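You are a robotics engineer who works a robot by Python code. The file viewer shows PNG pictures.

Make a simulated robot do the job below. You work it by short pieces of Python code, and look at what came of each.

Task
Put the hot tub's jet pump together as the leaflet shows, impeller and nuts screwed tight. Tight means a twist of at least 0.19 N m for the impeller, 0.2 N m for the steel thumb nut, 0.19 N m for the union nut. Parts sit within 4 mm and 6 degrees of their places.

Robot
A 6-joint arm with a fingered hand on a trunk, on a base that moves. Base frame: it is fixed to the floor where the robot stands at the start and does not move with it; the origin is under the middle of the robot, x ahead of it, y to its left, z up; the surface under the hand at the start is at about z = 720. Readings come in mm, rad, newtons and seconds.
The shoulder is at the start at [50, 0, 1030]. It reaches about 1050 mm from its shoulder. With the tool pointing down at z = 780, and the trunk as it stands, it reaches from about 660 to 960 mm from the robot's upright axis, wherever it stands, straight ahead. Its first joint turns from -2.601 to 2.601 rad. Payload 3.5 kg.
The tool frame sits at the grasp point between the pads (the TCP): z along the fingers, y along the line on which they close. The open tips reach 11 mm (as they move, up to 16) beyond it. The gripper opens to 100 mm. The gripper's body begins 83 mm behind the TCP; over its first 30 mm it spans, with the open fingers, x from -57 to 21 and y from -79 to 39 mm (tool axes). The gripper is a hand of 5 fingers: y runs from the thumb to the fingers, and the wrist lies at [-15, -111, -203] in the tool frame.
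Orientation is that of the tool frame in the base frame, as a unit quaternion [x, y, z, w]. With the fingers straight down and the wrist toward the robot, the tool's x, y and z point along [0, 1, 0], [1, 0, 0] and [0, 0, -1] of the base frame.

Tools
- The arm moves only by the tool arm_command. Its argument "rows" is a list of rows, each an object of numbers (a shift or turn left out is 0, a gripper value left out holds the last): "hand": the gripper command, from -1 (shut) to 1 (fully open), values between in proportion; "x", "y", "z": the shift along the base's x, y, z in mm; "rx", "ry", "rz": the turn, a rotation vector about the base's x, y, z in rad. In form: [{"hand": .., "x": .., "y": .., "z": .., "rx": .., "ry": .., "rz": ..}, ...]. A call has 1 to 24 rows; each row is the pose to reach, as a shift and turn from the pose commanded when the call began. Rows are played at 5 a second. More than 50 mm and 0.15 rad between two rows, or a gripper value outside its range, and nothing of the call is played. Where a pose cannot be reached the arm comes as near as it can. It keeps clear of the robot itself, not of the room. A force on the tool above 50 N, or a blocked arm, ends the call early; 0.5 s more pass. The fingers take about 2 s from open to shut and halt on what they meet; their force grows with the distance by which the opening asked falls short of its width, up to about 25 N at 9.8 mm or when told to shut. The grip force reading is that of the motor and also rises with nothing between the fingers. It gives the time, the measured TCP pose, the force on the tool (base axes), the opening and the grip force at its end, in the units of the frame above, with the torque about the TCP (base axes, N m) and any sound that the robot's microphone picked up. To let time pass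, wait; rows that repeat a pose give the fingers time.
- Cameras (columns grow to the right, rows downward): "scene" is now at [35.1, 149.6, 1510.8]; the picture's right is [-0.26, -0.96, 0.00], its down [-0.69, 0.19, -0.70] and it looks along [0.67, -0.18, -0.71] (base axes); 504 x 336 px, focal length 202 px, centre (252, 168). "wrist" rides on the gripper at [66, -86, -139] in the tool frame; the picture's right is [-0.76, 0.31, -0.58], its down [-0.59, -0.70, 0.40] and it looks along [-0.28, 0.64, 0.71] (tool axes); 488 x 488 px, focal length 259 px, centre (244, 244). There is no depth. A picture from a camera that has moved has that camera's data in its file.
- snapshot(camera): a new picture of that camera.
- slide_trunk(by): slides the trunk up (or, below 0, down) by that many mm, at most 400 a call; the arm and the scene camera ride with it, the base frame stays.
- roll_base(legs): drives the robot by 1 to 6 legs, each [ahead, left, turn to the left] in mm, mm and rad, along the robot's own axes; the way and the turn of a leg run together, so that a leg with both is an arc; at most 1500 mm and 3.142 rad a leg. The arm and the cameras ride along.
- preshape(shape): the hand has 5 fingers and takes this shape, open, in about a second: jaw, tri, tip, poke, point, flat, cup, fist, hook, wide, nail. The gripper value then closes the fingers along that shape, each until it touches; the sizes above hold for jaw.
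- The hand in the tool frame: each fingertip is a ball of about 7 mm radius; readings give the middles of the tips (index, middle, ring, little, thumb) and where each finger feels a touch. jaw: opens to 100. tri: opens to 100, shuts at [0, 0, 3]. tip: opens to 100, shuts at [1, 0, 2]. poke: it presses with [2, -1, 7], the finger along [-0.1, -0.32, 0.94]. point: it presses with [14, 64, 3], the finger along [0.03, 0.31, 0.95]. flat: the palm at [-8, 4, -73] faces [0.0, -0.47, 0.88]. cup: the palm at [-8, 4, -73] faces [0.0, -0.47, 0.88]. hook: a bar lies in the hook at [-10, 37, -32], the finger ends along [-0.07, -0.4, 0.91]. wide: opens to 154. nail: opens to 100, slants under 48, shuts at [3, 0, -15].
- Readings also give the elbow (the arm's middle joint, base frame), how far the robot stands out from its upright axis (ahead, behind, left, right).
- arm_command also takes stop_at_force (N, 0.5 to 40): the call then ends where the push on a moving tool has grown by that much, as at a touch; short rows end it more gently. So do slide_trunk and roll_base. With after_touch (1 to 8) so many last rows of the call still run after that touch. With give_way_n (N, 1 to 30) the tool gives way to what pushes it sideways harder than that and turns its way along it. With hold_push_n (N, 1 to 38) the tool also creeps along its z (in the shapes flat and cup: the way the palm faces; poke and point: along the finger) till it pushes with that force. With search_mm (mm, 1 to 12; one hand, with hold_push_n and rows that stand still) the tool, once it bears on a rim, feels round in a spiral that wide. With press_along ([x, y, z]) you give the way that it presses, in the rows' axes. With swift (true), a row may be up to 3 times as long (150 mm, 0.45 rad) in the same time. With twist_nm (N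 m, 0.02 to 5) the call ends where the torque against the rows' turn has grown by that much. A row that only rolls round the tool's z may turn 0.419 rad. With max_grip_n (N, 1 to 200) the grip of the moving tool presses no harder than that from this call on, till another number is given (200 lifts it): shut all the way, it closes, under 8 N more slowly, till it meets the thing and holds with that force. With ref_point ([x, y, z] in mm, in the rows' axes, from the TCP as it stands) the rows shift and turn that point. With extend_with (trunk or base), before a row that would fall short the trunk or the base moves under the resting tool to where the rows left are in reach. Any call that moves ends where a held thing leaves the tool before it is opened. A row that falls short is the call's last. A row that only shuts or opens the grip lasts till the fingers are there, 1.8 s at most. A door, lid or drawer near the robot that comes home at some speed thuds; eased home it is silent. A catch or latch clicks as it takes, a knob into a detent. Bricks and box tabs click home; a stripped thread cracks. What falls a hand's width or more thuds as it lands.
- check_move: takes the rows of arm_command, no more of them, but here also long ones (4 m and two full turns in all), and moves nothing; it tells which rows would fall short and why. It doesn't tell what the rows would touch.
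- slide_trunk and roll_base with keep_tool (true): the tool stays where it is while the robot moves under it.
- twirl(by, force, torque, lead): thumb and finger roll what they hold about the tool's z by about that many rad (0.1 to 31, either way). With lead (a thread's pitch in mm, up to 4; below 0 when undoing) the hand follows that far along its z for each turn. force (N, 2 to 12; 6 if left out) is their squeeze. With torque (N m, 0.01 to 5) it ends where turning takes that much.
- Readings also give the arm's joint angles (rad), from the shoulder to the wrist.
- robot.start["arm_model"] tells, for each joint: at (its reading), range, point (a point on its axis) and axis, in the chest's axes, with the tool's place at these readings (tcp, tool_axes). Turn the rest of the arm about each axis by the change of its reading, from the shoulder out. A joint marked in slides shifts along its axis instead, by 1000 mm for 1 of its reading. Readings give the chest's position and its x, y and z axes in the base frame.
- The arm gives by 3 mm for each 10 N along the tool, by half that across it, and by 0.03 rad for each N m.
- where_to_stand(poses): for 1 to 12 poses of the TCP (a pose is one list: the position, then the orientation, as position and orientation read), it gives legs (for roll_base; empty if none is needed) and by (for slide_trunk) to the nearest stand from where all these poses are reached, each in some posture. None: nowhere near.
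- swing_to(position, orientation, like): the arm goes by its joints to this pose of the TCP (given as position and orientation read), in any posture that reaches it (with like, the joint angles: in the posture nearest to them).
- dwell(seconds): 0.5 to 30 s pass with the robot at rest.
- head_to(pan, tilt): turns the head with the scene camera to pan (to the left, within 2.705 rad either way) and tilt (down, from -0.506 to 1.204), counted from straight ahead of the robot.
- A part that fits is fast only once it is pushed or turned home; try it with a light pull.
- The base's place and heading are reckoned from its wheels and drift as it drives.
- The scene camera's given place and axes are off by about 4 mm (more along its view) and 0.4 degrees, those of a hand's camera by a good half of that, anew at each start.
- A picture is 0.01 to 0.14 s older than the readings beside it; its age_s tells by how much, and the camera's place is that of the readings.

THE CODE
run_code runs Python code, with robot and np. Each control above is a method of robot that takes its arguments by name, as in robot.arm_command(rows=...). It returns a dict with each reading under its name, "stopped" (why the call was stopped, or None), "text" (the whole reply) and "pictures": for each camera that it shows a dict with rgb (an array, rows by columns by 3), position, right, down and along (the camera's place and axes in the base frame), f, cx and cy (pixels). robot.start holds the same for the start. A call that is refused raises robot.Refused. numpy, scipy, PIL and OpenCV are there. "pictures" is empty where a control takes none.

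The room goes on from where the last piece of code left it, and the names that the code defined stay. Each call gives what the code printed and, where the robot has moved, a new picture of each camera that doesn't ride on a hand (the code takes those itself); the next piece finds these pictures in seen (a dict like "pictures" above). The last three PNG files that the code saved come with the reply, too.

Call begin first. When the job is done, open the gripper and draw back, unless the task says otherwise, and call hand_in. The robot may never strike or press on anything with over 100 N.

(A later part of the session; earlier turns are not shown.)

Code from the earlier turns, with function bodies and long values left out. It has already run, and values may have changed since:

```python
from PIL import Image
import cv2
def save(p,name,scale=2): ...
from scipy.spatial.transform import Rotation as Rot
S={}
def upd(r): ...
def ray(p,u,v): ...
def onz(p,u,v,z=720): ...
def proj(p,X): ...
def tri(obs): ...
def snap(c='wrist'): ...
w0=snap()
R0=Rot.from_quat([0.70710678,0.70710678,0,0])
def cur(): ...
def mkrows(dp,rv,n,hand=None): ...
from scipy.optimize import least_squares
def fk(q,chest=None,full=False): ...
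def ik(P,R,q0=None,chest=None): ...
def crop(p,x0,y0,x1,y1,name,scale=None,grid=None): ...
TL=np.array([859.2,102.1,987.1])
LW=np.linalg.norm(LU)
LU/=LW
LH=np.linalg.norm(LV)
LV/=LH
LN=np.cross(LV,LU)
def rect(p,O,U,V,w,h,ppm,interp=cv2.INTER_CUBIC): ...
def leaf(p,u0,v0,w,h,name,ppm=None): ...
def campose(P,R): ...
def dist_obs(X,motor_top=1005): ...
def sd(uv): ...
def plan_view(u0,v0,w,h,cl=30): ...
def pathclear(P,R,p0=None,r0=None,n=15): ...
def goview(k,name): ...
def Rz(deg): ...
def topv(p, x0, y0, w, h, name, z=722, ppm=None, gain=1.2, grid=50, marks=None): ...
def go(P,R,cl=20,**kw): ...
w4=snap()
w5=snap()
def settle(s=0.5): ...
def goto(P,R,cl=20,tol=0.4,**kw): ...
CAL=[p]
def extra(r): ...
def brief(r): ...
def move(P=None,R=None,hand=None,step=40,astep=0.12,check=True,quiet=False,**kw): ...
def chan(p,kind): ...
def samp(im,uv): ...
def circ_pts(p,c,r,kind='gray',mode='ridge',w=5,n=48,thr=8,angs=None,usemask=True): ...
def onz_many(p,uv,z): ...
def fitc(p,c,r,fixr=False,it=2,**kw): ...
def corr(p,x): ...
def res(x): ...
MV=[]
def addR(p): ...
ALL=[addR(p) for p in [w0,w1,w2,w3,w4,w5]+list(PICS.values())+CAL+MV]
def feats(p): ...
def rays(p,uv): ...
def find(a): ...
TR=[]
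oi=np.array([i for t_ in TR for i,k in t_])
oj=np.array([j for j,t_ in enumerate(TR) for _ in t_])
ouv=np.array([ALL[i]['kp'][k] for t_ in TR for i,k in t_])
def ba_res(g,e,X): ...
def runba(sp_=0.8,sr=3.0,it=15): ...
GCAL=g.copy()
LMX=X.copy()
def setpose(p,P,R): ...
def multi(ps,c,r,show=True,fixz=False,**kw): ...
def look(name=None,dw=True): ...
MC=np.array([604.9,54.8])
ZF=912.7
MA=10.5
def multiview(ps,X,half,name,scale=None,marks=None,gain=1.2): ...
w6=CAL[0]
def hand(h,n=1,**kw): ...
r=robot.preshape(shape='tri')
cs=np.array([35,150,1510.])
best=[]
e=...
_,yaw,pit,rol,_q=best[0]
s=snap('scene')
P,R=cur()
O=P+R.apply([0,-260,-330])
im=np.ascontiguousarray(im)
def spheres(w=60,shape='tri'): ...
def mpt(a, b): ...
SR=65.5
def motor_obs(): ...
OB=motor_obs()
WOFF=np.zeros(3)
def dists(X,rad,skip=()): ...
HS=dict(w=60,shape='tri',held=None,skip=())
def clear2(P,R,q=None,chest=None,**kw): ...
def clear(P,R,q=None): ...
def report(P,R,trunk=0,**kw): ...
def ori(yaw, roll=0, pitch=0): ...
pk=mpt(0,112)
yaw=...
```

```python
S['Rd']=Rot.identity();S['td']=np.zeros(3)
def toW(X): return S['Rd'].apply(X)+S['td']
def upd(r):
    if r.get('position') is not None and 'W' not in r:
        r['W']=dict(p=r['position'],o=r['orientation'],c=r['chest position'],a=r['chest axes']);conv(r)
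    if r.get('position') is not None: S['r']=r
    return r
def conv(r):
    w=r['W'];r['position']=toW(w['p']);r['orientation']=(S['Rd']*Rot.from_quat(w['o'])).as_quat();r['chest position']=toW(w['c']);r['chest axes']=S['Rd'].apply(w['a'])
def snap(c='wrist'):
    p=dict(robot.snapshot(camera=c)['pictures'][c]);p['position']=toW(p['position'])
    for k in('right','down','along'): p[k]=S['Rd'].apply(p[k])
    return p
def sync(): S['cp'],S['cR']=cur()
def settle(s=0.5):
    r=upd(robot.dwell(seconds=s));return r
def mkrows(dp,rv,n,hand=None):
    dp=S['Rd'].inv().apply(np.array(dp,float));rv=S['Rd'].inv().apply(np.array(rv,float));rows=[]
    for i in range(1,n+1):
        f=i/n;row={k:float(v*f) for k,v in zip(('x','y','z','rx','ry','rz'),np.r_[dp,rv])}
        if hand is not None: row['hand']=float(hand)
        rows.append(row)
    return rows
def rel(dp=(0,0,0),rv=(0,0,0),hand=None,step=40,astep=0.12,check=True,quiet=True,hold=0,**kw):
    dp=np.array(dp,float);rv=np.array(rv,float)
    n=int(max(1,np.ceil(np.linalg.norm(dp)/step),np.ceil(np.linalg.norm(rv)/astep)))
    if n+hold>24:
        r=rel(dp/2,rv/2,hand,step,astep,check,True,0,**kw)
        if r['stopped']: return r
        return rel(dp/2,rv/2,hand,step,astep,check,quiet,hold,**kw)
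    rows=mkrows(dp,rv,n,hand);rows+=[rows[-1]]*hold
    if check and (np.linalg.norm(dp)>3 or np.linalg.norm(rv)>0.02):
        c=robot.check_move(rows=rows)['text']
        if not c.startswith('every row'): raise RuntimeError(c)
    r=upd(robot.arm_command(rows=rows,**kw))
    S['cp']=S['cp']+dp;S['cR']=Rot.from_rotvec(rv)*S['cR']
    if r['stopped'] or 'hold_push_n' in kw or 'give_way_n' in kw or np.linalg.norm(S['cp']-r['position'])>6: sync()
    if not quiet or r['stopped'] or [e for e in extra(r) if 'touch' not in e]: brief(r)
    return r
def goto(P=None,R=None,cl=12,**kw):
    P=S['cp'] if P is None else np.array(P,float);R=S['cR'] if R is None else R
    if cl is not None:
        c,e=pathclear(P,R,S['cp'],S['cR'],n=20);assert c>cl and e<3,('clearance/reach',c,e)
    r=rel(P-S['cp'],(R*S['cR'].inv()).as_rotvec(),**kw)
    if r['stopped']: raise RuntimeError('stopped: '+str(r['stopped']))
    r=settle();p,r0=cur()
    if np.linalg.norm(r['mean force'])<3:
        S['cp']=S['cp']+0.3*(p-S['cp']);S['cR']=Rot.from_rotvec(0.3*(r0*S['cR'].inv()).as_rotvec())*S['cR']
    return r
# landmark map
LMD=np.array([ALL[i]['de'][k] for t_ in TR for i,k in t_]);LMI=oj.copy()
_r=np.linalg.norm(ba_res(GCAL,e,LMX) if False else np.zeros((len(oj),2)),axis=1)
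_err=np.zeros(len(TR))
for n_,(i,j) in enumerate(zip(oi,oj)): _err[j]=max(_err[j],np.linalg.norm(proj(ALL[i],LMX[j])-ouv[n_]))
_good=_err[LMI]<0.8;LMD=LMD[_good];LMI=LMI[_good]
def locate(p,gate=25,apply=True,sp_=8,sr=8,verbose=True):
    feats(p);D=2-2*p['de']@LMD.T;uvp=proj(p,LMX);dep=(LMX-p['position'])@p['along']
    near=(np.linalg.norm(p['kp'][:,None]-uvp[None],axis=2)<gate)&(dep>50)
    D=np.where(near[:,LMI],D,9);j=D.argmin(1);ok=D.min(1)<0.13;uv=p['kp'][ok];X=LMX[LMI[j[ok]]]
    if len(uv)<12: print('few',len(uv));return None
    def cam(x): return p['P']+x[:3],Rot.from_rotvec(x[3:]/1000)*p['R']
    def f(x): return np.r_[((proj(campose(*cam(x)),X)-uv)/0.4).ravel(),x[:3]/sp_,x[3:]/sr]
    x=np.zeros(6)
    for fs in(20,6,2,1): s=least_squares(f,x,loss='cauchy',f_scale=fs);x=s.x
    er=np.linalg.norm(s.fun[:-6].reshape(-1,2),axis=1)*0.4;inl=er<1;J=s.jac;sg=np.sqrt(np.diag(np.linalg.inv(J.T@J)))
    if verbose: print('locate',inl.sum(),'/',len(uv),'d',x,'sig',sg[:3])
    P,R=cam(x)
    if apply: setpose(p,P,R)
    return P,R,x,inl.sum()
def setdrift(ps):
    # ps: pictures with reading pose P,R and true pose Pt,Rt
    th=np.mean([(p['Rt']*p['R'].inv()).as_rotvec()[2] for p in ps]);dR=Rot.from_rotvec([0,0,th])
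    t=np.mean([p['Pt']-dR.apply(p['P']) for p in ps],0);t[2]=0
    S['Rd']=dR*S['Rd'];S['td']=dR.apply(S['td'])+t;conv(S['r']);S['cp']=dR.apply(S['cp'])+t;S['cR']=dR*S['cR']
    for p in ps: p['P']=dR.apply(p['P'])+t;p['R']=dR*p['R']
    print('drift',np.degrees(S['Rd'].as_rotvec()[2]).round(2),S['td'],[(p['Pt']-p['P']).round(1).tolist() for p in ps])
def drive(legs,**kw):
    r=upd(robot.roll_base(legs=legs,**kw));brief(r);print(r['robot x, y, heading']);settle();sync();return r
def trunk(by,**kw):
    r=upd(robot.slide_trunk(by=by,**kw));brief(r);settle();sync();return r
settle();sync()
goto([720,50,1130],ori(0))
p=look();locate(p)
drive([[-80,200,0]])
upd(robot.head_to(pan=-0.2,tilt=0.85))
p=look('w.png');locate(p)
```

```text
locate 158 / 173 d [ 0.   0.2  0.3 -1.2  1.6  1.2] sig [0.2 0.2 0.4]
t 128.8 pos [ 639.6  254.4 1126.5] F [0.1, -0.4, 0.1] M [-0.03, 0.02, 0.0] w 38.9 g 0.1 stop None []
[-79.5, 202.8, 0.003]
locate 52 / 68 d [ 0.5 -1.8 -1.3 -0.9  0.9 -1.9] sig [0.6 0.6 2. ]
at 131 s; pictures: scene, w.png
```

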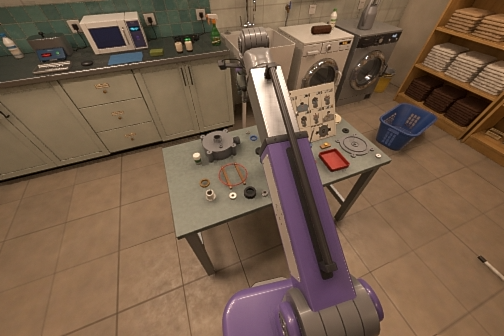

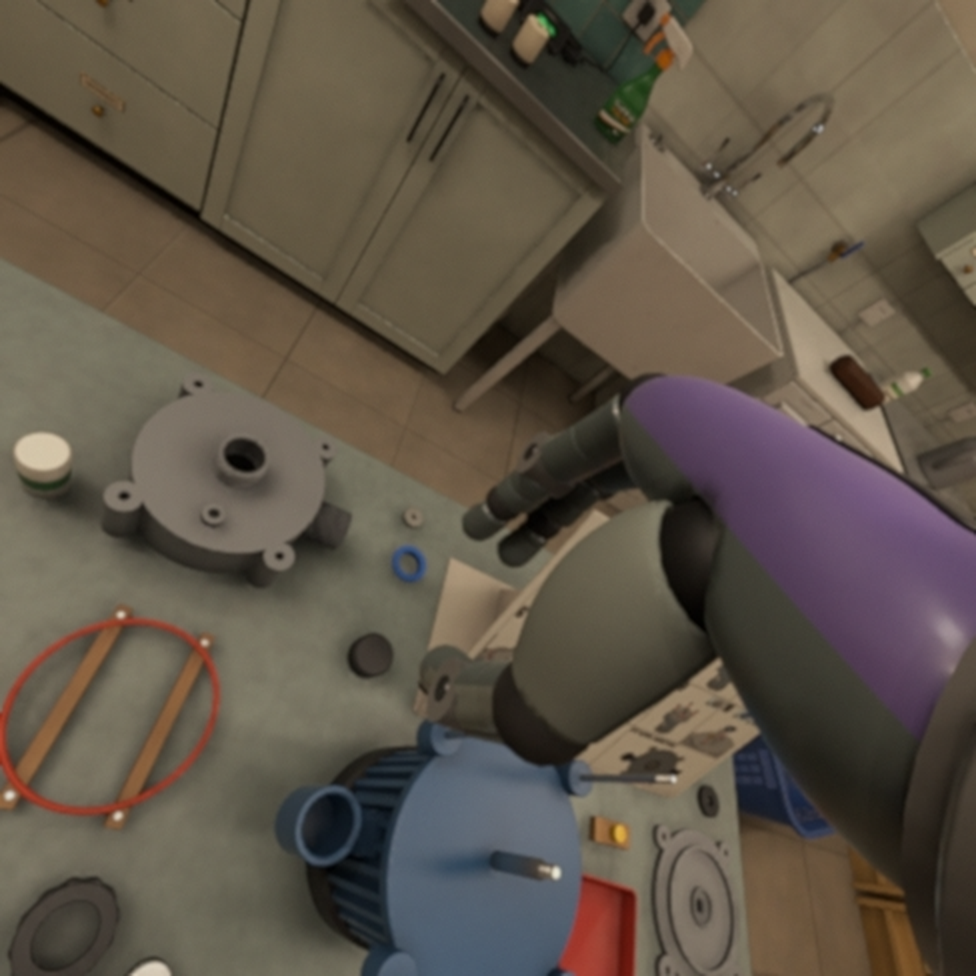

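```python
HS.update(w=45,shape='tri',held=None,skip=())
PV=[]
for P,R in [([640,130,1060],ori(0)),([600,200,1000],ori(10,25)),([590,185,930],ori(10,25))]:
    report(P,R);goto(P,R);p=look();locate(p);PV.append(p)
save(p,'w.png')
multiview(PV,[*pk,865],45,'a.png',marks=[[*pk,865,19],[*pk,865,22]],gain=1.8)
```

```text
[ 640.  130. 1060.] q [0.16, 1.96, 0.0, 0.13, 0.1, -1.32, -0.15] err 0.0 [('stud0', 47), ('stud3', 90), ('shaft', 110), ('stud1', 117)]
locate 93 / 102 d [-0.8 -2.   1.3 -0.5  0.1 -0.5] sig [0.4 0.3 0.7]
[ 600.  200. 1000.] q [-0.1, 1.88, 0.0, 0.05, -0.32, -1.18, -0.21] err 0.0 [('stud0', 59), ('stud3', 85), ('flange', 97), ('ear0', 97)]
locate 26 / 34 d [ 0.8 -1.2  1.2  0.7 -0.4 -2.2] sig [1.  0.6 2.1]
[590. 185. 930.] q [-0.07, 1.75, 0.0, 0.03, -0.32, -1.05, -0.2] err 0.0 [('stud0', 42), ('flange', 42), ('ear0', 44), ('body', 51)]
locate 18 / 29 d [ 1.9 -0.5 -2.1 -0.7  0.5 -4.1] sig [0.8 0.6 1.8]
at 138 s; pictures: scene, w.png, a.png
```

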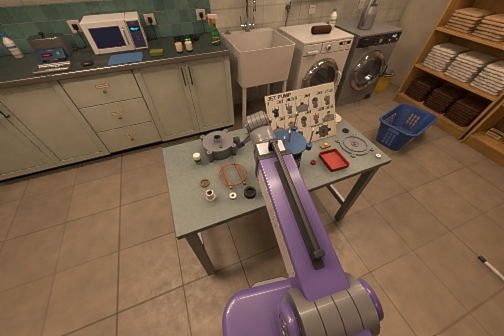

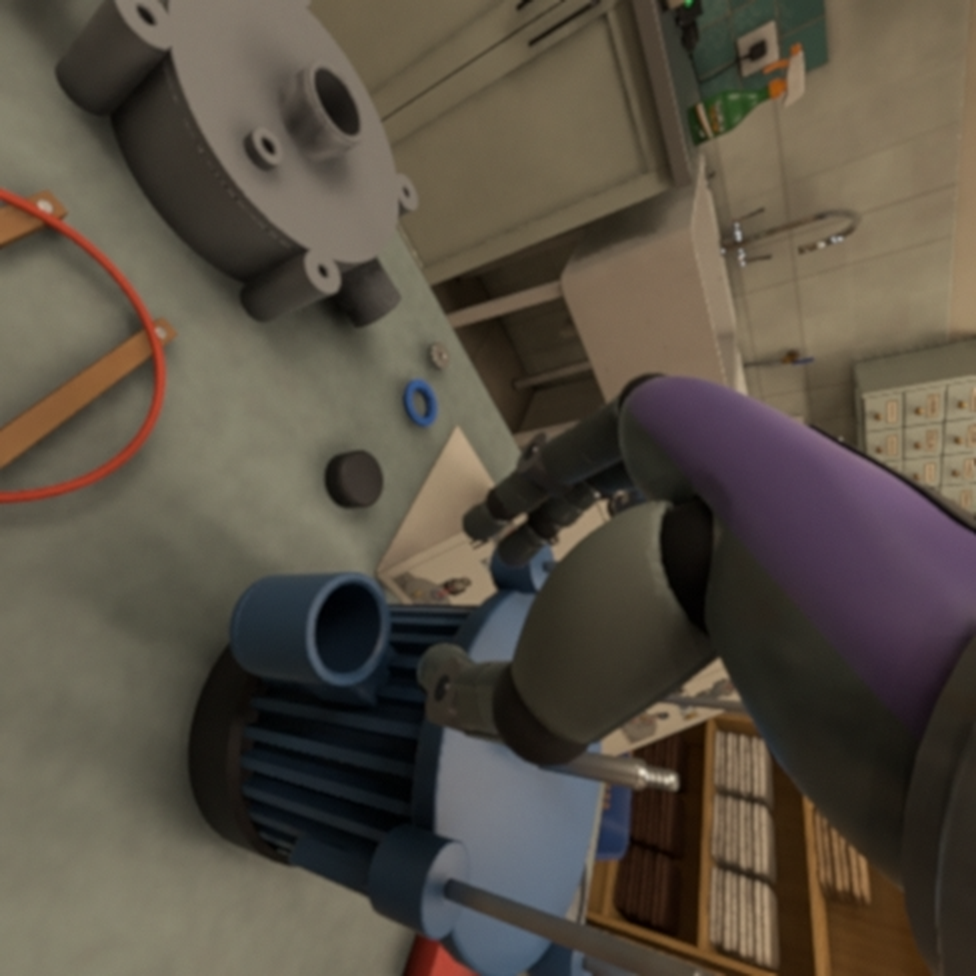

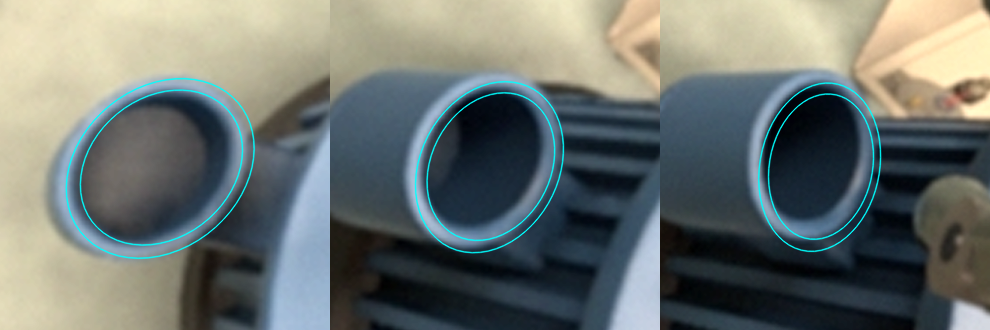

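```python
def adddrift(t,th=0,about=None,ps=()):
    about=np.array([*MC,0]) if about is None else np.array(about);dR=Rot.from_rotvec([0,0,th]);t=np.array([t[0],t[1],0.])+about-dR.apply(about)
    S['Rd']=dR*S['Rd'];S['td']=dR.apply(S['td'])+t;conv(S['r']);S['cp']=dR.apply(S['cp'])+t;S['cR']=dR*S['cR']
    for p in ps: p['P']=dR.apply(p['P'])+t;p['R']=dR*p['R'];setpose(p,p['P'],p['R'])
adddrift([0,-1.6],ps=PV)
for p in PV: locate(p,sp_=0.7,sr=1.5)
c,r=multi(PV+[MV[3],w5,w6],[*(pk+[0,2]),863],20,kind='gray',mode='ridge',w=4,thr=6)
for p in PV: f=fitc(p,c,r,kind='gray',mode='ridge',w=4,thr=6);print(f['c'],f['r'],f['n'])
PK=c.copy();print(Rz(-MA).apply(PK-[*MC,0]))
multiview(PV,PK-[0,0,15],50,'a.png',marks=[[*PK,18.3],[*PK,22],[*PK[:2],820,22],[*PK[:2],825,18.3]],gain=1.8)
```

```text
locate 93 / 102 d [-0.6 -0.4  1.  -0.5 -0.1 -0.5] sig [0.4 0.3 0.6]
locate 27 / 34 d [ 0.5  0.4  0.4  0.8 -0.9 -2. ] sig [0.6 0.4 0.9]
locate 18 / 29 d [ 0.8  0.2 -0.1 -0.4  1.5 -3.5] sig [0.6 0.5 0.7]
[584.2 167.2 863.4] 20.31 4 187 0.32
[584.  166.7 863.4] 20.356597425001237 48
[584.4 167.9 863.4] 20.23692165801166 48
[585.  166.9 863.4] 19.98663482367205 44
[  0.1 114.3 863.4]
at 138 s; pictures: a.png
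```

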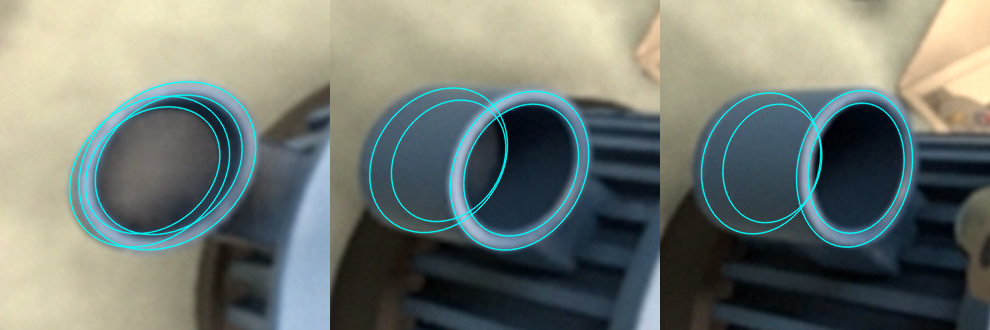

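```python
OB['pocket']=(*PK[:2],22.5,815,863.5)
goto([600,260,980],ori(10,25))
CV=[]
hand(0.1);settle();HS['w']=56
for P,R in [([760,470,900],ori(15,0)),([728,490,830],ori(20,25))]:
    report(P,R);goto(P,R);p=look();locate(p,sp_=0.7,sr=1.5);CV.append(p)
save(p,'w.png')
c,r=multi(CV+[w5,CAL[4],CAL[5]],[728,490,776],17.5,kind='gray',mode='down',w=4,thr=5)
multiview(CV+[CAL[4]],c-[0,0,25],50,'a.png',marks=[[*c,r],[*c[:2],721,r]],gain=1)
```

```text
[760. 470. 900.] q [-0.32, 1.67, 0.0, 0.25, -0.04, -1.03, 0.07] err 0.0 [('housing', 90), ('hinlet', 99), ('capac', 113), ('table', 170)]
locate 24 / 30 d [-0.3 -0.3  0.2  0.3 -0.  -2.8] sig [0.8 0.9 0.7]
[728. 490. 830.] q [-0.47, 1.56, 0.0, 0.23, -0.52, -0.97, 0.14] err 0.0 [('housing', 27), ('capac', 42), ('hinlet', 95), ('table', 96)]
locate 12 / 19 d [-0.2 -0.2 -0.   4.9  1.  -0.8] sig [0.8 0.8 0.7]
[726.  488.3 779.5] 16.69 5 227 0.28
at 146 s; pictures: scene, w.png, a.png
```

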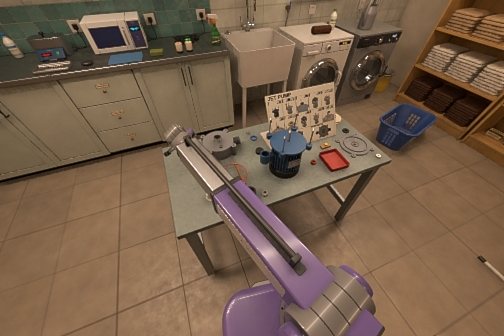

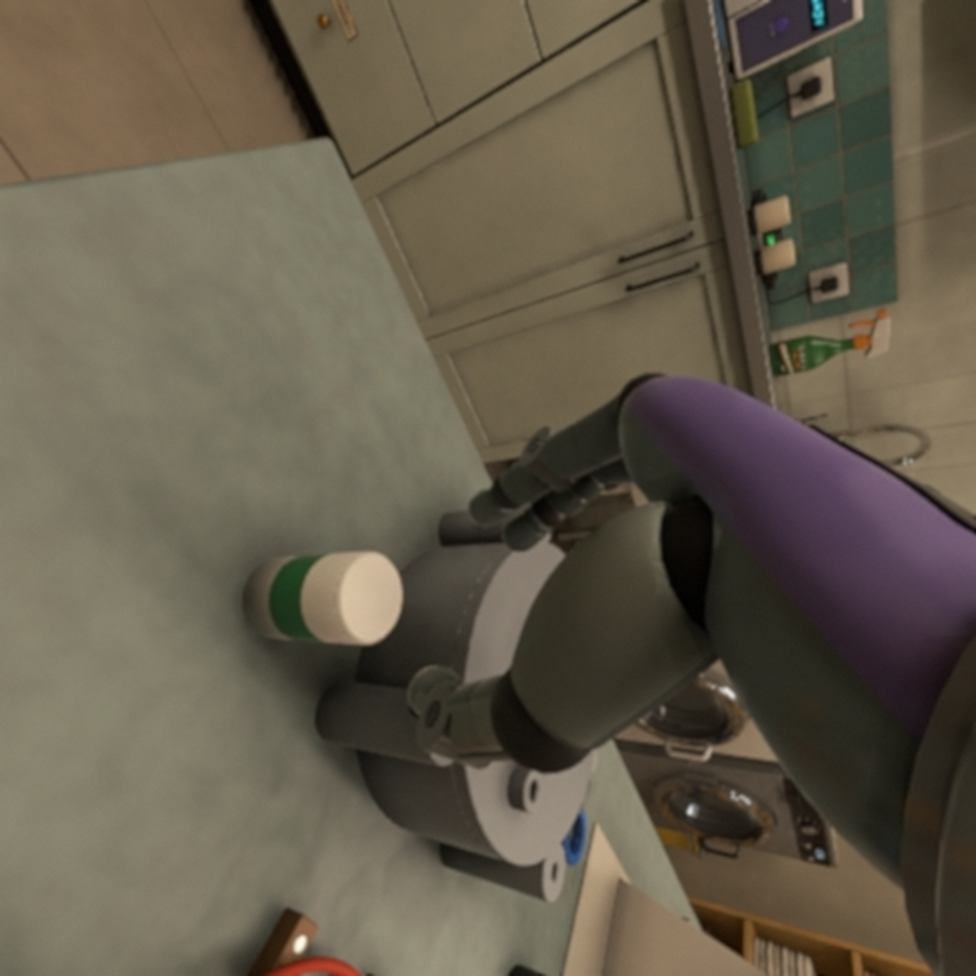

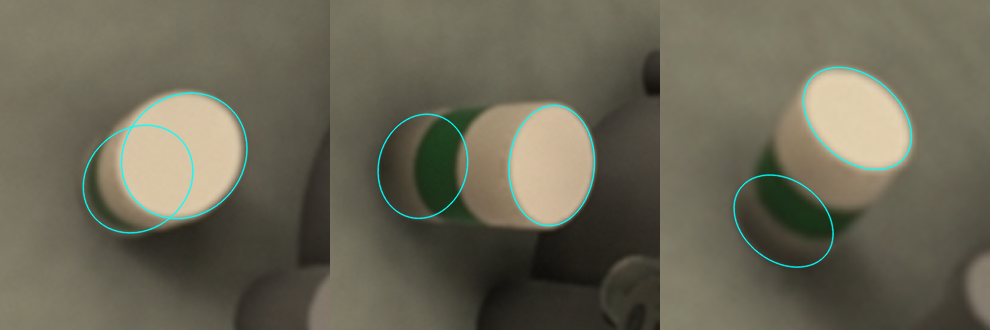

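```python
CAPC=c.copy();OB['capac']=(*c[:2],17.5,720,780)
R=ori(22,22);G=np.array([c[0],c[1],772.5]);P=G-R.apply([0,0.6,3.4]);report(P,R,skip=('capac',))
goto(P+[0,0,28],R,cl=5)
p=look();f=fitc(p,c,17,kind='gray',mode='down',w=4,thr=5);print(f['c'],f['r'],f['n'],p['P']-S['cp'])
d=f['c']-c-(p['P']-S['cp']);print('corr',d)
r=rel([d[0]*0.7,d[1]*0.7,0]);r=rel([0,0,P[2]-S['cp'][2]],stop_at_force=3,quiet=False)
p=look('w.png');print(p['R'].inv().apply(np.array([*c[:2],772.5])-p['P']))
```

```text
[725.  489.3 775.7] q [-0.45, 1.48, 0.0, 0.22, -0.46, -0.87, 0.12] err 0.0 [('housing', 9), ('table', 42), ('hinlet', 74), ('tail', 140)]
[726.  487.8 779.5] 16.743331272572327 42 [-0.4  0.  -1.2]
corr [ 0.5 -0.5  1.2]
t 149.3 pos [726.2 489.3 775.5] F [-0.2, 0.2, -0.5] M [0.0, 0.01, -0.01] w 56.2 g 0.1 stop None []
[-0.2 -0.9  2.8]
at 150 s; pictures: scene, w.png
```

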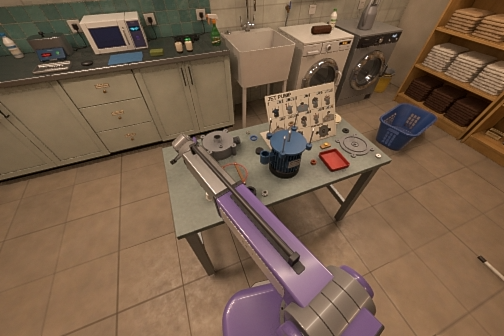

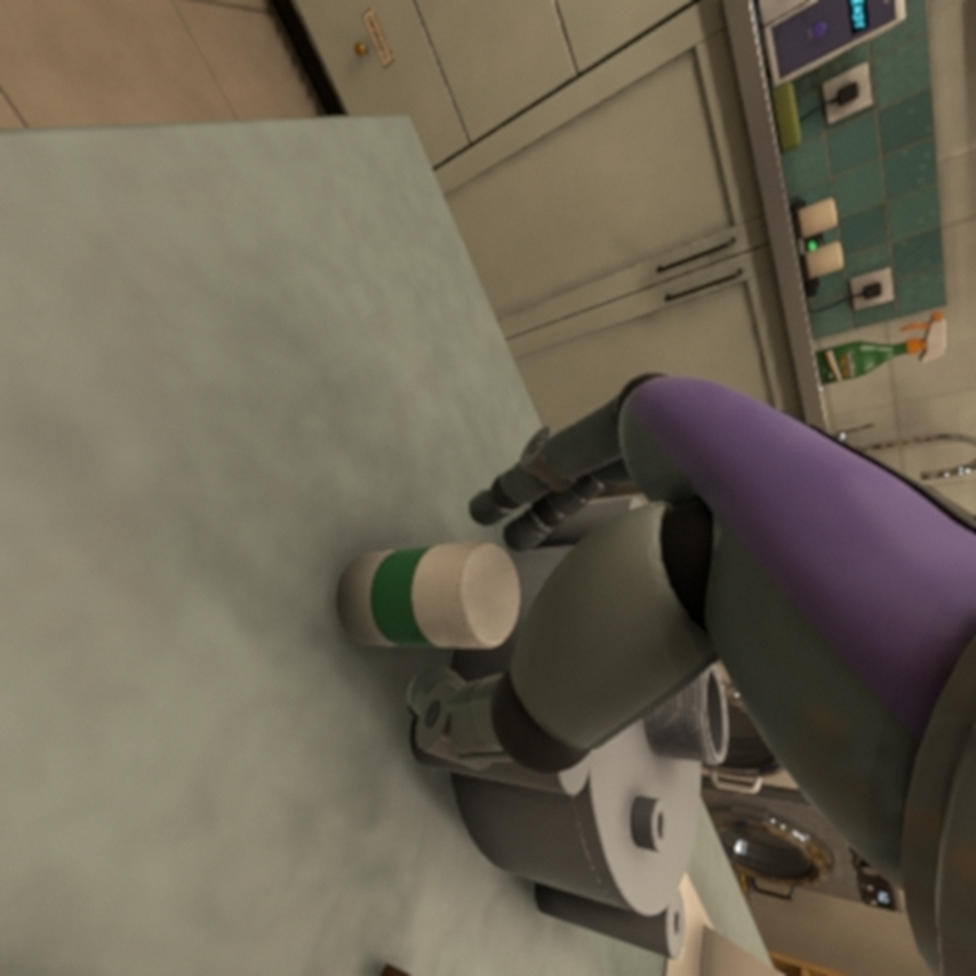

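```python
p0=p
r=hand(-1,max_grip_n=7);brief(r);r=hand(-1,2);brief(r);print(r['fingertips'])
p1=look()
rel([0,0,25],step=8,quiet=False);p2=look();print(S['r']['mean force'],S['r']['fingertips'])
def inhand(p,c,r,zs,name,half=45,gain=1.2): multiview([p],c,half,name,scale=700,marks=[[c[0],c[1],z,r] for z in zs],gain=gain)
c2=c+p2['P']-p1['P']
multiview([p0,p1,p2],c2-[0,0,35],55,'a.png',marks=[[*c2,17.3],[*(c2-[0,0,60]),17.3]],scale=520)
```

```text
t 151.6 pos [726.1 489.3 775.5] F [0.21, 0.17, 0.08] M [0.02, -0.01, -0.02] w 28.6 g 3.0 stop None ['touch: [[7.5, 11.7, 5.5], -, -, -, [0.6, -22.0, 2.5]]']
t 152.5 pos [726.2 489.3 775.6] F [0.12, -0.01, 0.36] M [0.01, 0.01, -0.04] w 25.3 g 4.8 stop None ['touch: [[7.0, 12.6, 5.6], [-5.6, 10.8, 2.8], -, -, [-0.6, -22.6, 2.6]]']
[[8.5, 17.6, 4.0], [-8.5, 16.7, 3.1], [-22.8, -19.4, -48.4], [-32.4, -17.5, -57.5], [0.3, -28.1, 3.6]]
t 154.3 pos [726.7 489.3 800.4] F [1.3, 0.0, 0.0] M [0.01, -0.03, -0.01] w 27.2 g 7.1 stop None ['touch: [[7.0, 13.0, 5.2], [-7.2, 11.4, 2.0], -, -, [0.5, -21.2, 3.0]]']
[0.22, 0.1, -0.43] [[8.5, 17.6, 4.0], [-8.5, 16.7, 3.1], [-23.6, -18.9, -55.1], [-32.0, -17.1, -63.1], [0.9, -26.7, 3.5]]
at 155 s; pictures: scene, a.png
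```

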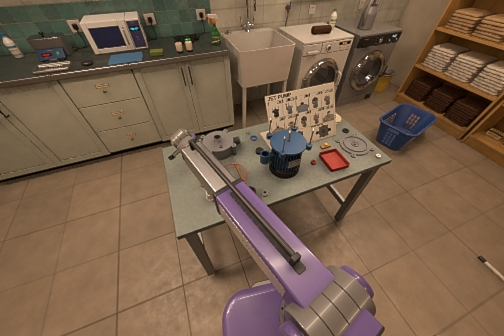

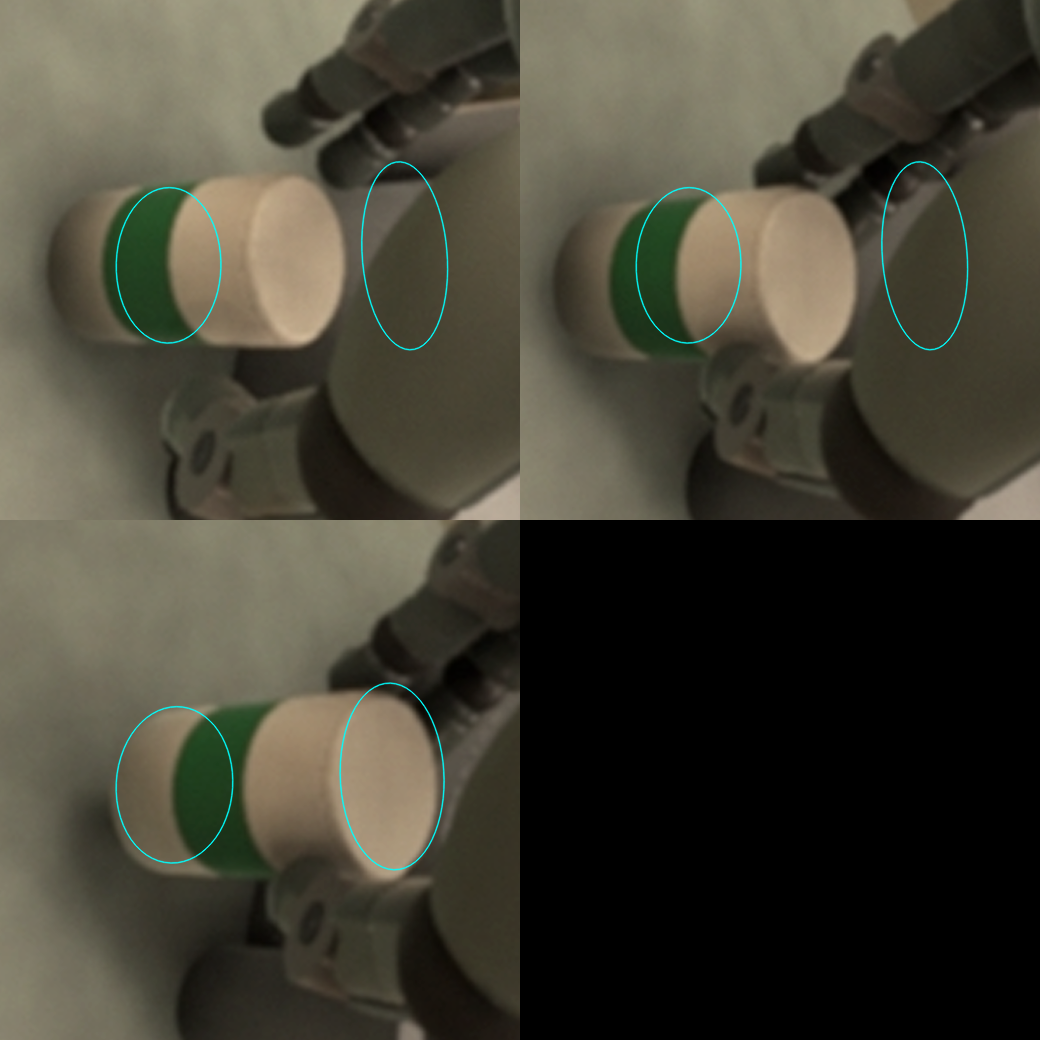

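```python
f=fitc(p1,c+[-4,-1,0],17,kind='gray',mode='down',w=4,thr=3);print(f['c'],f['r'],f['n'])
TOP=p1['R'].inv().apply(f['c']-p1['P']);print('top in tool',TOP)
HS.update(w=35,held=np.array([[*p1['R'].inv().apply(f['c']-[0,0,z]-p1['P']),17] for z in(17,43)]),skip=('capac','housing'))
OB.pop('capac')
rel([0,0,130]);R=ori(10.5,22)
P=np.array([*PK[:2],863.4+60+12])-R.apply(TOP)
goto(P+[0,50,10],R);goto(P,R,cl=5)
p=look('w.png');print(S['r']['gripper_width'],extra(S['r']))
ct=p['P']+p['R'].apply(TOP)
ft=fitc(p,ct,17,kind='gray',mode='down',w=3,thr=3);print('top',ct,ft['c'],ft['r'],ft['n'])
fp=fitc(p,PK,20.3,fixr=True,kind='gray',mode='ridge',w=4,thr=6,angs=np.arange(60,250,5));print('pocket',fp['c'],fp['n'],fp['rms'])
multiview([p],ct-[0,0,50],60,'a.png',marks=[[*ft['c'],17.3],[*(ft['c']-[0,0,60]),17.3],[*fp['c'],20.3]],scale=900,gain=1.4)
```

```text
[722.1 488.7 779.5] 15.936707117075054 21
top in tool [-1.2 -4.4 -4.4]
27.3 ['touch: [[7.3, 12.5, 4.0], [-6.0, 11.0, 1.5], -, -, [1.6, -21.5, 2.3]]']
top [584.5 168.4 933.3] [584.9 169.3 933.3] 16.22369434431455 26
pocket [584.3 168.4 863.4] 31 0.3651955213101196
at 161 s; pictures: scene, w.png, a.png
```

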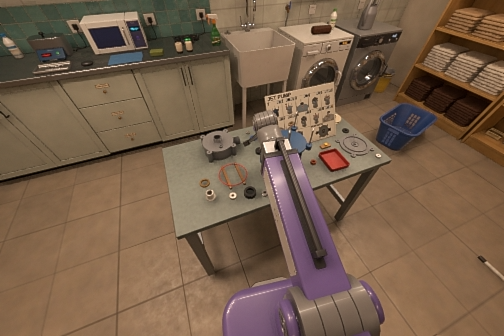

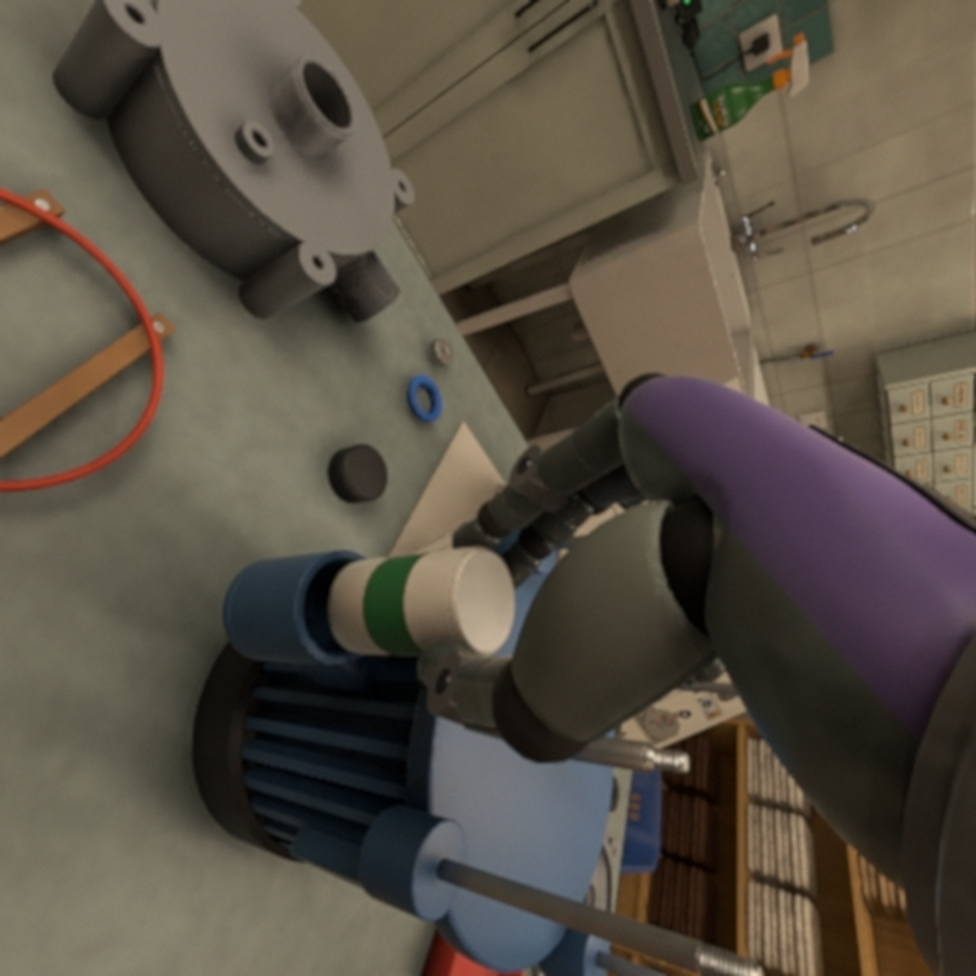

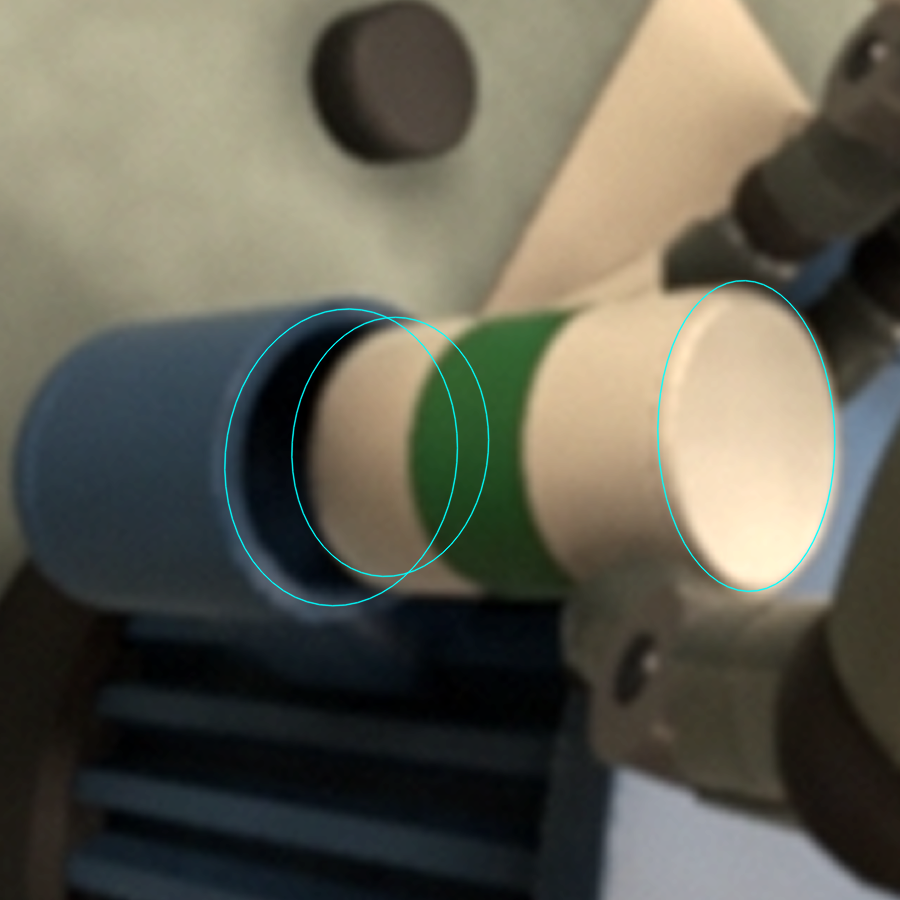

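```python
def viewang(p,c): d=p['position']-np.array(c);return np.degrees(np.arctan2(d[1],d[0]))
def near(p,c,half=80,step=4): a=viewang(p,c);return np.arange(a-half,a+half+.1,step)
for q_,ct_,mode in((p0,c,None),(p,ct+[0,0,0],'down')):
    cb=ct_-[0,0,60]
    for dz,kind,md in((22.5,'red','up'),(37.5,'red','down')):
        f=fitc(q_,ct_-[0,0,dz],17.5,fixr=True,kind=kind,mode='down' if dz<30 else 'up',w=5,thr=2,angs=near(q_,ct_,70));print(dz,None if f is None else (f['c']-ct_,f['n'],f['rms']))
    if mode:
        f=fitc(q_,cb,17.5,fixr=True,kind='gray',mode='down',w=5,thr=2,angs=near(q_,ct_,80));print('bottom',f['c'],f['n'],f['rms'])
fp=fitc(p,PK,22.3,fixr=True,kind='blue',mode='down',w=4,thr=1,angs=near(p,PK,100));print(fp['c'],fp['n'])
fp=fitc(p,PK,18.4,fixr=True,kind='gray',mode='up',w=3,thr=3,angs=near(p,PK,80));print(fp['c'],fp['n'])
```

```text
22.5 (array([  3. ,  -0.9, -22.5]), 36, 0.19637543387271134)
37.5 (array([  0.1,   0.8, -37.5]), 36, 0.29817110735773306)
22.5 (array([  2. ,  -1.7, -22.5]), 35, 0.35109803332716044)
37.5 (array([ -0.4,  -0.1, -37.5]), 36, 0.29787319505541504)
bottom [585.8 166.5 873.3] 41 0.22777986814773243
[584.3 167.8 863.4] 37
[584.4 167.9 863.4] 41
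at 161 s; pictures: none, as the robot has not moved
```

```python
r=rel([0,0,-25],step=3,stop_at_force=3,quiet=False)
if not r['stopped']: r=rel([0,0,-32],step=3,stop_at_force=3,quiet=False)
p=look('w.png');brief(S['r']);print(p['P']+p['R'].apply(TOP))
```

```text
t 163.1 pos [587.9 169.  905.1] F [0.9, 0.1, -0.7] M [-0.01, -0.01, 0.0] w 27.3 g 6.8 stop None ['touch: [[7.0, 12.6, 4.6], [-6.4, 11.4, 2.1], -, -, [-0.4, -21.5, 2.6]]']
t 166.1 pos [587.8 167.7 877.3] F [1.1, 0.2, 1.0] M [0.03, -0.03, -0.01] w 27.6 g 7.1 stop stopped in row 11: the force on the tool changed by as much as was asked; the commanded pose now lies on the row's line, as far along as the tool got ['touch: [[8.3, 14.2, 5.3], [-5.5, 11.9, 1.3], -, -, [0.9, -22.0, 2.8]]', "stopped in row 11: the force on the tool changed by as much as was asked; the commanded pose now lies on the row's line, as far along as the tool got"]
t 166.6 pos [587.9 167.6 877.4] F [0.03, 0.06, 0.81] M [0.01, -0.02, 0.02] w 27.6 g 6.7 stop None ['touch: [[8.4, 14.3, 5.9], [-6.0, 11.1, 1.4], -, -, [1.4, -21.7, 3.1]]']
[583.8 167.6 881.3]
at 167 s; pictures: scene, w.png
```

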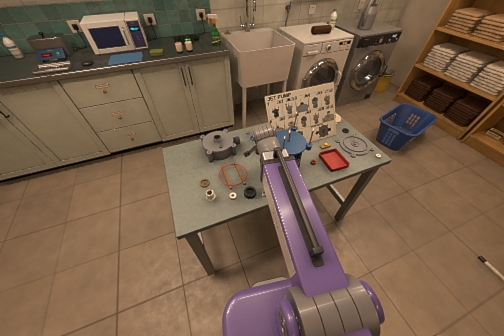

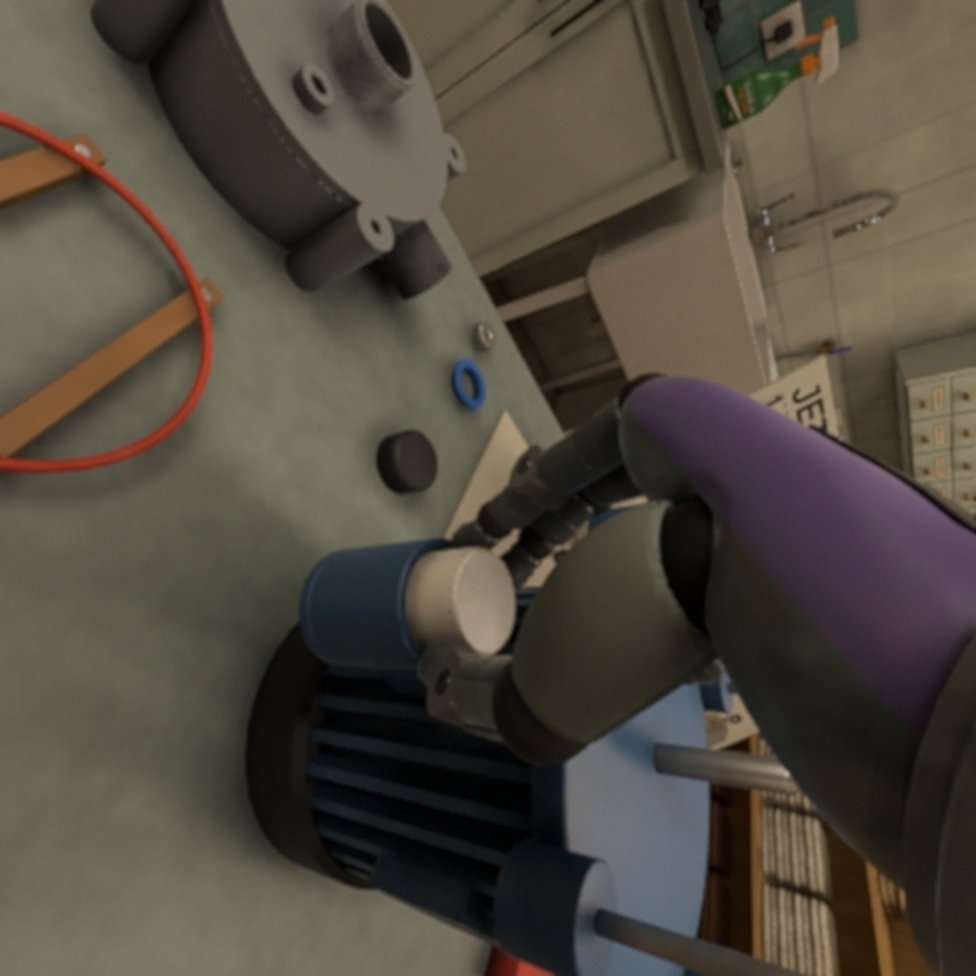

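```python
r=hand(0.0,2);brief(r)
HS.update(w=52,held=None,skip=())
rel([0,8,40],step=10)
pa=look()
goto([620,230,960],ori(10,5),cl=5);pb=look('w.png')
c,r=multi([pa,pb],[*PK[:2],878],16.7,kind='gray',mode='down',w=4,thr=4)
multiview([pa,pb],c-[0,0,10],45,'a.png',marks=[[*c,r],[*PK,22.3]],scale=520,gain=1.1)
```

```text
t 168.2 pos [587.9 167.5 877. ] F [-0.02, 0.27, 0.37] M [0.01, 0.0, 0.03] w 52.1 g 0.1 stop None []
none
Traceback (most recent call last):
  File "code40", line 7, in <module>
    c,r=multi([pa,pb],[*PK[:2],878],16.7,kind='gray',mode='down',w=4,thr=4)
    ^^^
TypeError: cannot unpack non-iterable NoneType object
at 172 s; pictures: scene, w.png
```

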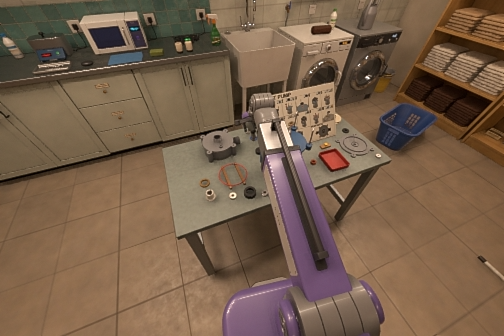

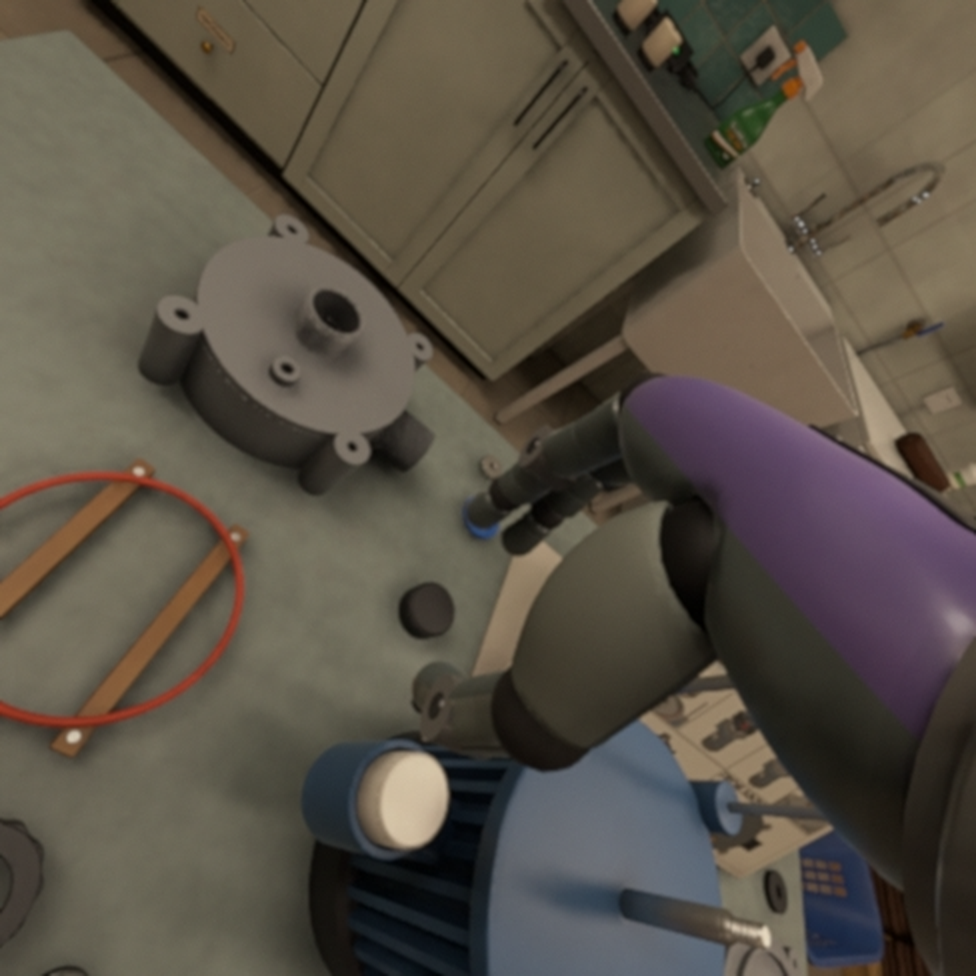

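```python
c,r=multi([pa,pb],[*PK[:2],876],16.7,kind='gray',mode='down',w=4,thr=4,usemask=False)
multiview([pa,pb],c-[0,0,10],45,'a.png',marks=[[*c,r],[*PK,22.3]],scale=520,gain=1.1)
for tr_ in(0,100):
  for yaw in(-10,-25,-40):
    for roll in(10,18): print(yaw,roll,end=' ');report([741,153.6,733],ori(yaw,roll),tr_,w=56,skip=('cap','table'))
for yaw in(10,0): 
    for roll in(10,14,18): print(yaw,roll,end=' ');report([*PK[:2],875],ori(yaw,roll),w=52,skip=('pocket',))
```

```text
[584.5 167.  878.8] 16.73 2 88 0.24
-10 10 [741.  153.6 733. ] q [0.01, 1.43, 0.0, 0.19, -0.32, -0.83, 0.25] err 0.0 [('ear0', -3), ('stud0', 2), ('flange', 5), ('body', 13)]
-10 18 [741.  153.6 733. ] q [-0.03, 1.42, 0.0, 0.2, -0.5, -0.87, 0.32] err 0.0 [('ear0', 20), ('leaflet', 26), ('pocket', 27), ('stud0', 28)]
-25 10 [741.  153.6 733. ] q [-0.03, 1.43, 0.0, 0.21, -0.5, -0.95, 0.6] err 0.0 [('leaflet', 17), ('ear0', 18), ('stud0', 25), ('flange', 32)]
-25 18 [741.  153.6 733. ] q [-0.06, 1.43, 0.0, 0.22, -0.63, -1.03, 0.62] err 0.0 [('housing', 19), ('leaflet', 25), ('ear0', 36), ('pocket', 38)]
-40 10 [741.  153.6 733. ] q [-0.06, 1.44, 0.0, 0.23, -0.61, -1.11, 0.88] err 0.0 [('leaflet', 20), ('housing', 31), ('ear0', 32), ('pocket', 37)]
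-40 18 [741.  153.6 733. ] q [-0.08, 1.43, 0.0, 0.25, -0.7, -1.21, 0.86] err 0.0 [('housing', 18), ('leaflet', 25), ('pocket', 40), ('hinlet', 47)]
-10 10 [741.  153.6 733. ] q [0.01, 1.29, 0.0, 0.21, -0.38, -0.69, 0.32] err 0.0 [('ear0', -3), ('stud0', 2), ('flange', 5), ('body', 13)]
-10 18 [741.  153.6 733. ] q [-0.03, 1.28, 0.0, 0.22, -0.57, -0.75, 0.41] err 0.0 [('ear0', 20), ('leaflet', 26), ('pocket', 27), ('stud0', 28)]
-25 10 [741.  153.6 733. ] q [-0.03, 1.29, 0.0, 0.23, -0.56, -0.83, 0.69] err 0.0 [('leaflet', 17), ('ear0', 18), ('stud0', 25), ('flange', 32)]
-25 18 [741.  153.6 733. ] q [-0.06, 1.29, 0.0, 0.24, -0.69, -0.92, 0.72] err 0.0 [('housing', 19), ('leaflet', 25), ('ear0', 36), ('stud0', 49)]
-40 10 [741.  153.6 733. ] q [-0.06, 1.3, 0.0, 0.25, -0.66, -1.0, 0.98] err 0.0 [('leaflet', 20), ('housing', 31), ('ear0', 32), ('stud0', 45)]
-40 18 [741.  153.6 733. ] q [-0.08, 1.3, 0.0, 0.27, -0.73, -1.11, 0.95] err 0.0 [('housing', 18), ('leaflet', 25), ('hinlet', 47), ('ear0', 48)]
10 10 [584.2 167.2 875. ] q [0.07, 1.66, 0.0, 0.02, 0.01, -1.0, -0.3] err 0.0 [('flange', 2), ('body', 12), ('stud3', 15), ('ear0', 25)]
10 14 [584.2 167.2 875. ] q [0.04, 1.66, 0.0, 0.02, -0.08, -0.98, -0.27] err 0.0 [('flange', 4), ('body', 15), ('stud3', 22), ('ear0', 27)]
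10 18 [584.2 167.2 875. ] q [0.01, 1.66, 0.0, 0.02, -0.16, -0.96, -0.25] err 0.0 [('flange', 7), ('body', 18), ('ear0', 29), ('stud3', 30)]
0 10 [584.2 167.2 875. ] q [0.03, 1.66, 0.0, 0.03, -0.15, -1.01, -0.05] err 0.0 [('flange', 2), ('body', 10), ('ear0', 18), ('stud3', 20)]
0 14 [584.2 167.2 875. ] q [-0.0, 1.66, 0.0, 0.03, -0.23, -1.01, -0.02] err 0.0 [('flange', 4), ('body', 13), ('ear0', 20), ('stud3', 28)]
0 18 [584.2 167.2 875. ] q [-0.03, 1.65, 0.0, 0.02, -0.32, -1.01, 0.0] err 0.0 [('flange', 6), ('body', 16), ('ear0', 22), ('stud0', 32)]
at 172 s; pictures: a.png
```

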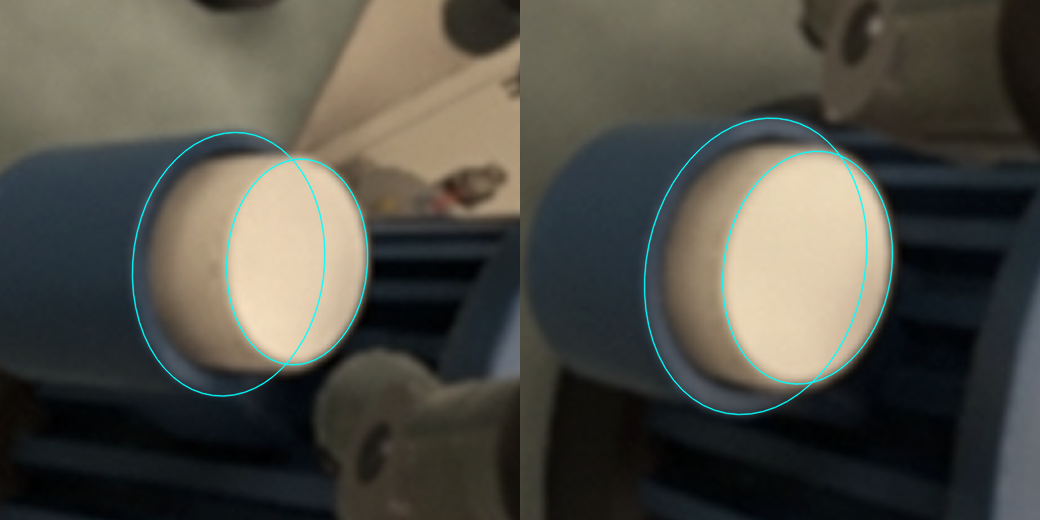

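```python
OB['pocket']=(*PK[:2],22.5,815,882)
hand(0.16);settle();HS.update(w=60)
R=ori(-30,17)
goto([700,260,960],R);goto([741,165,850],R,cl=8);pa=look()
goto([741,156,775],R,cl=8);pb=look('w.png')
c,r=multi([pa,pb,w0,w4,CAL[0]],[741,153.6,735.7],21,kind='gray',mode='up',w=3,thr=3)
multiview([pa,pb],c-[0,0,8],40,'a.png',marks=[[*c,r],[*c[:2],720,r]],scale=520,gain=1.5)
```

```text
[740.3 153.  735.9] 22.7 4 144 0.22
at 181 s; pictures: scene, w.png, a.png
```

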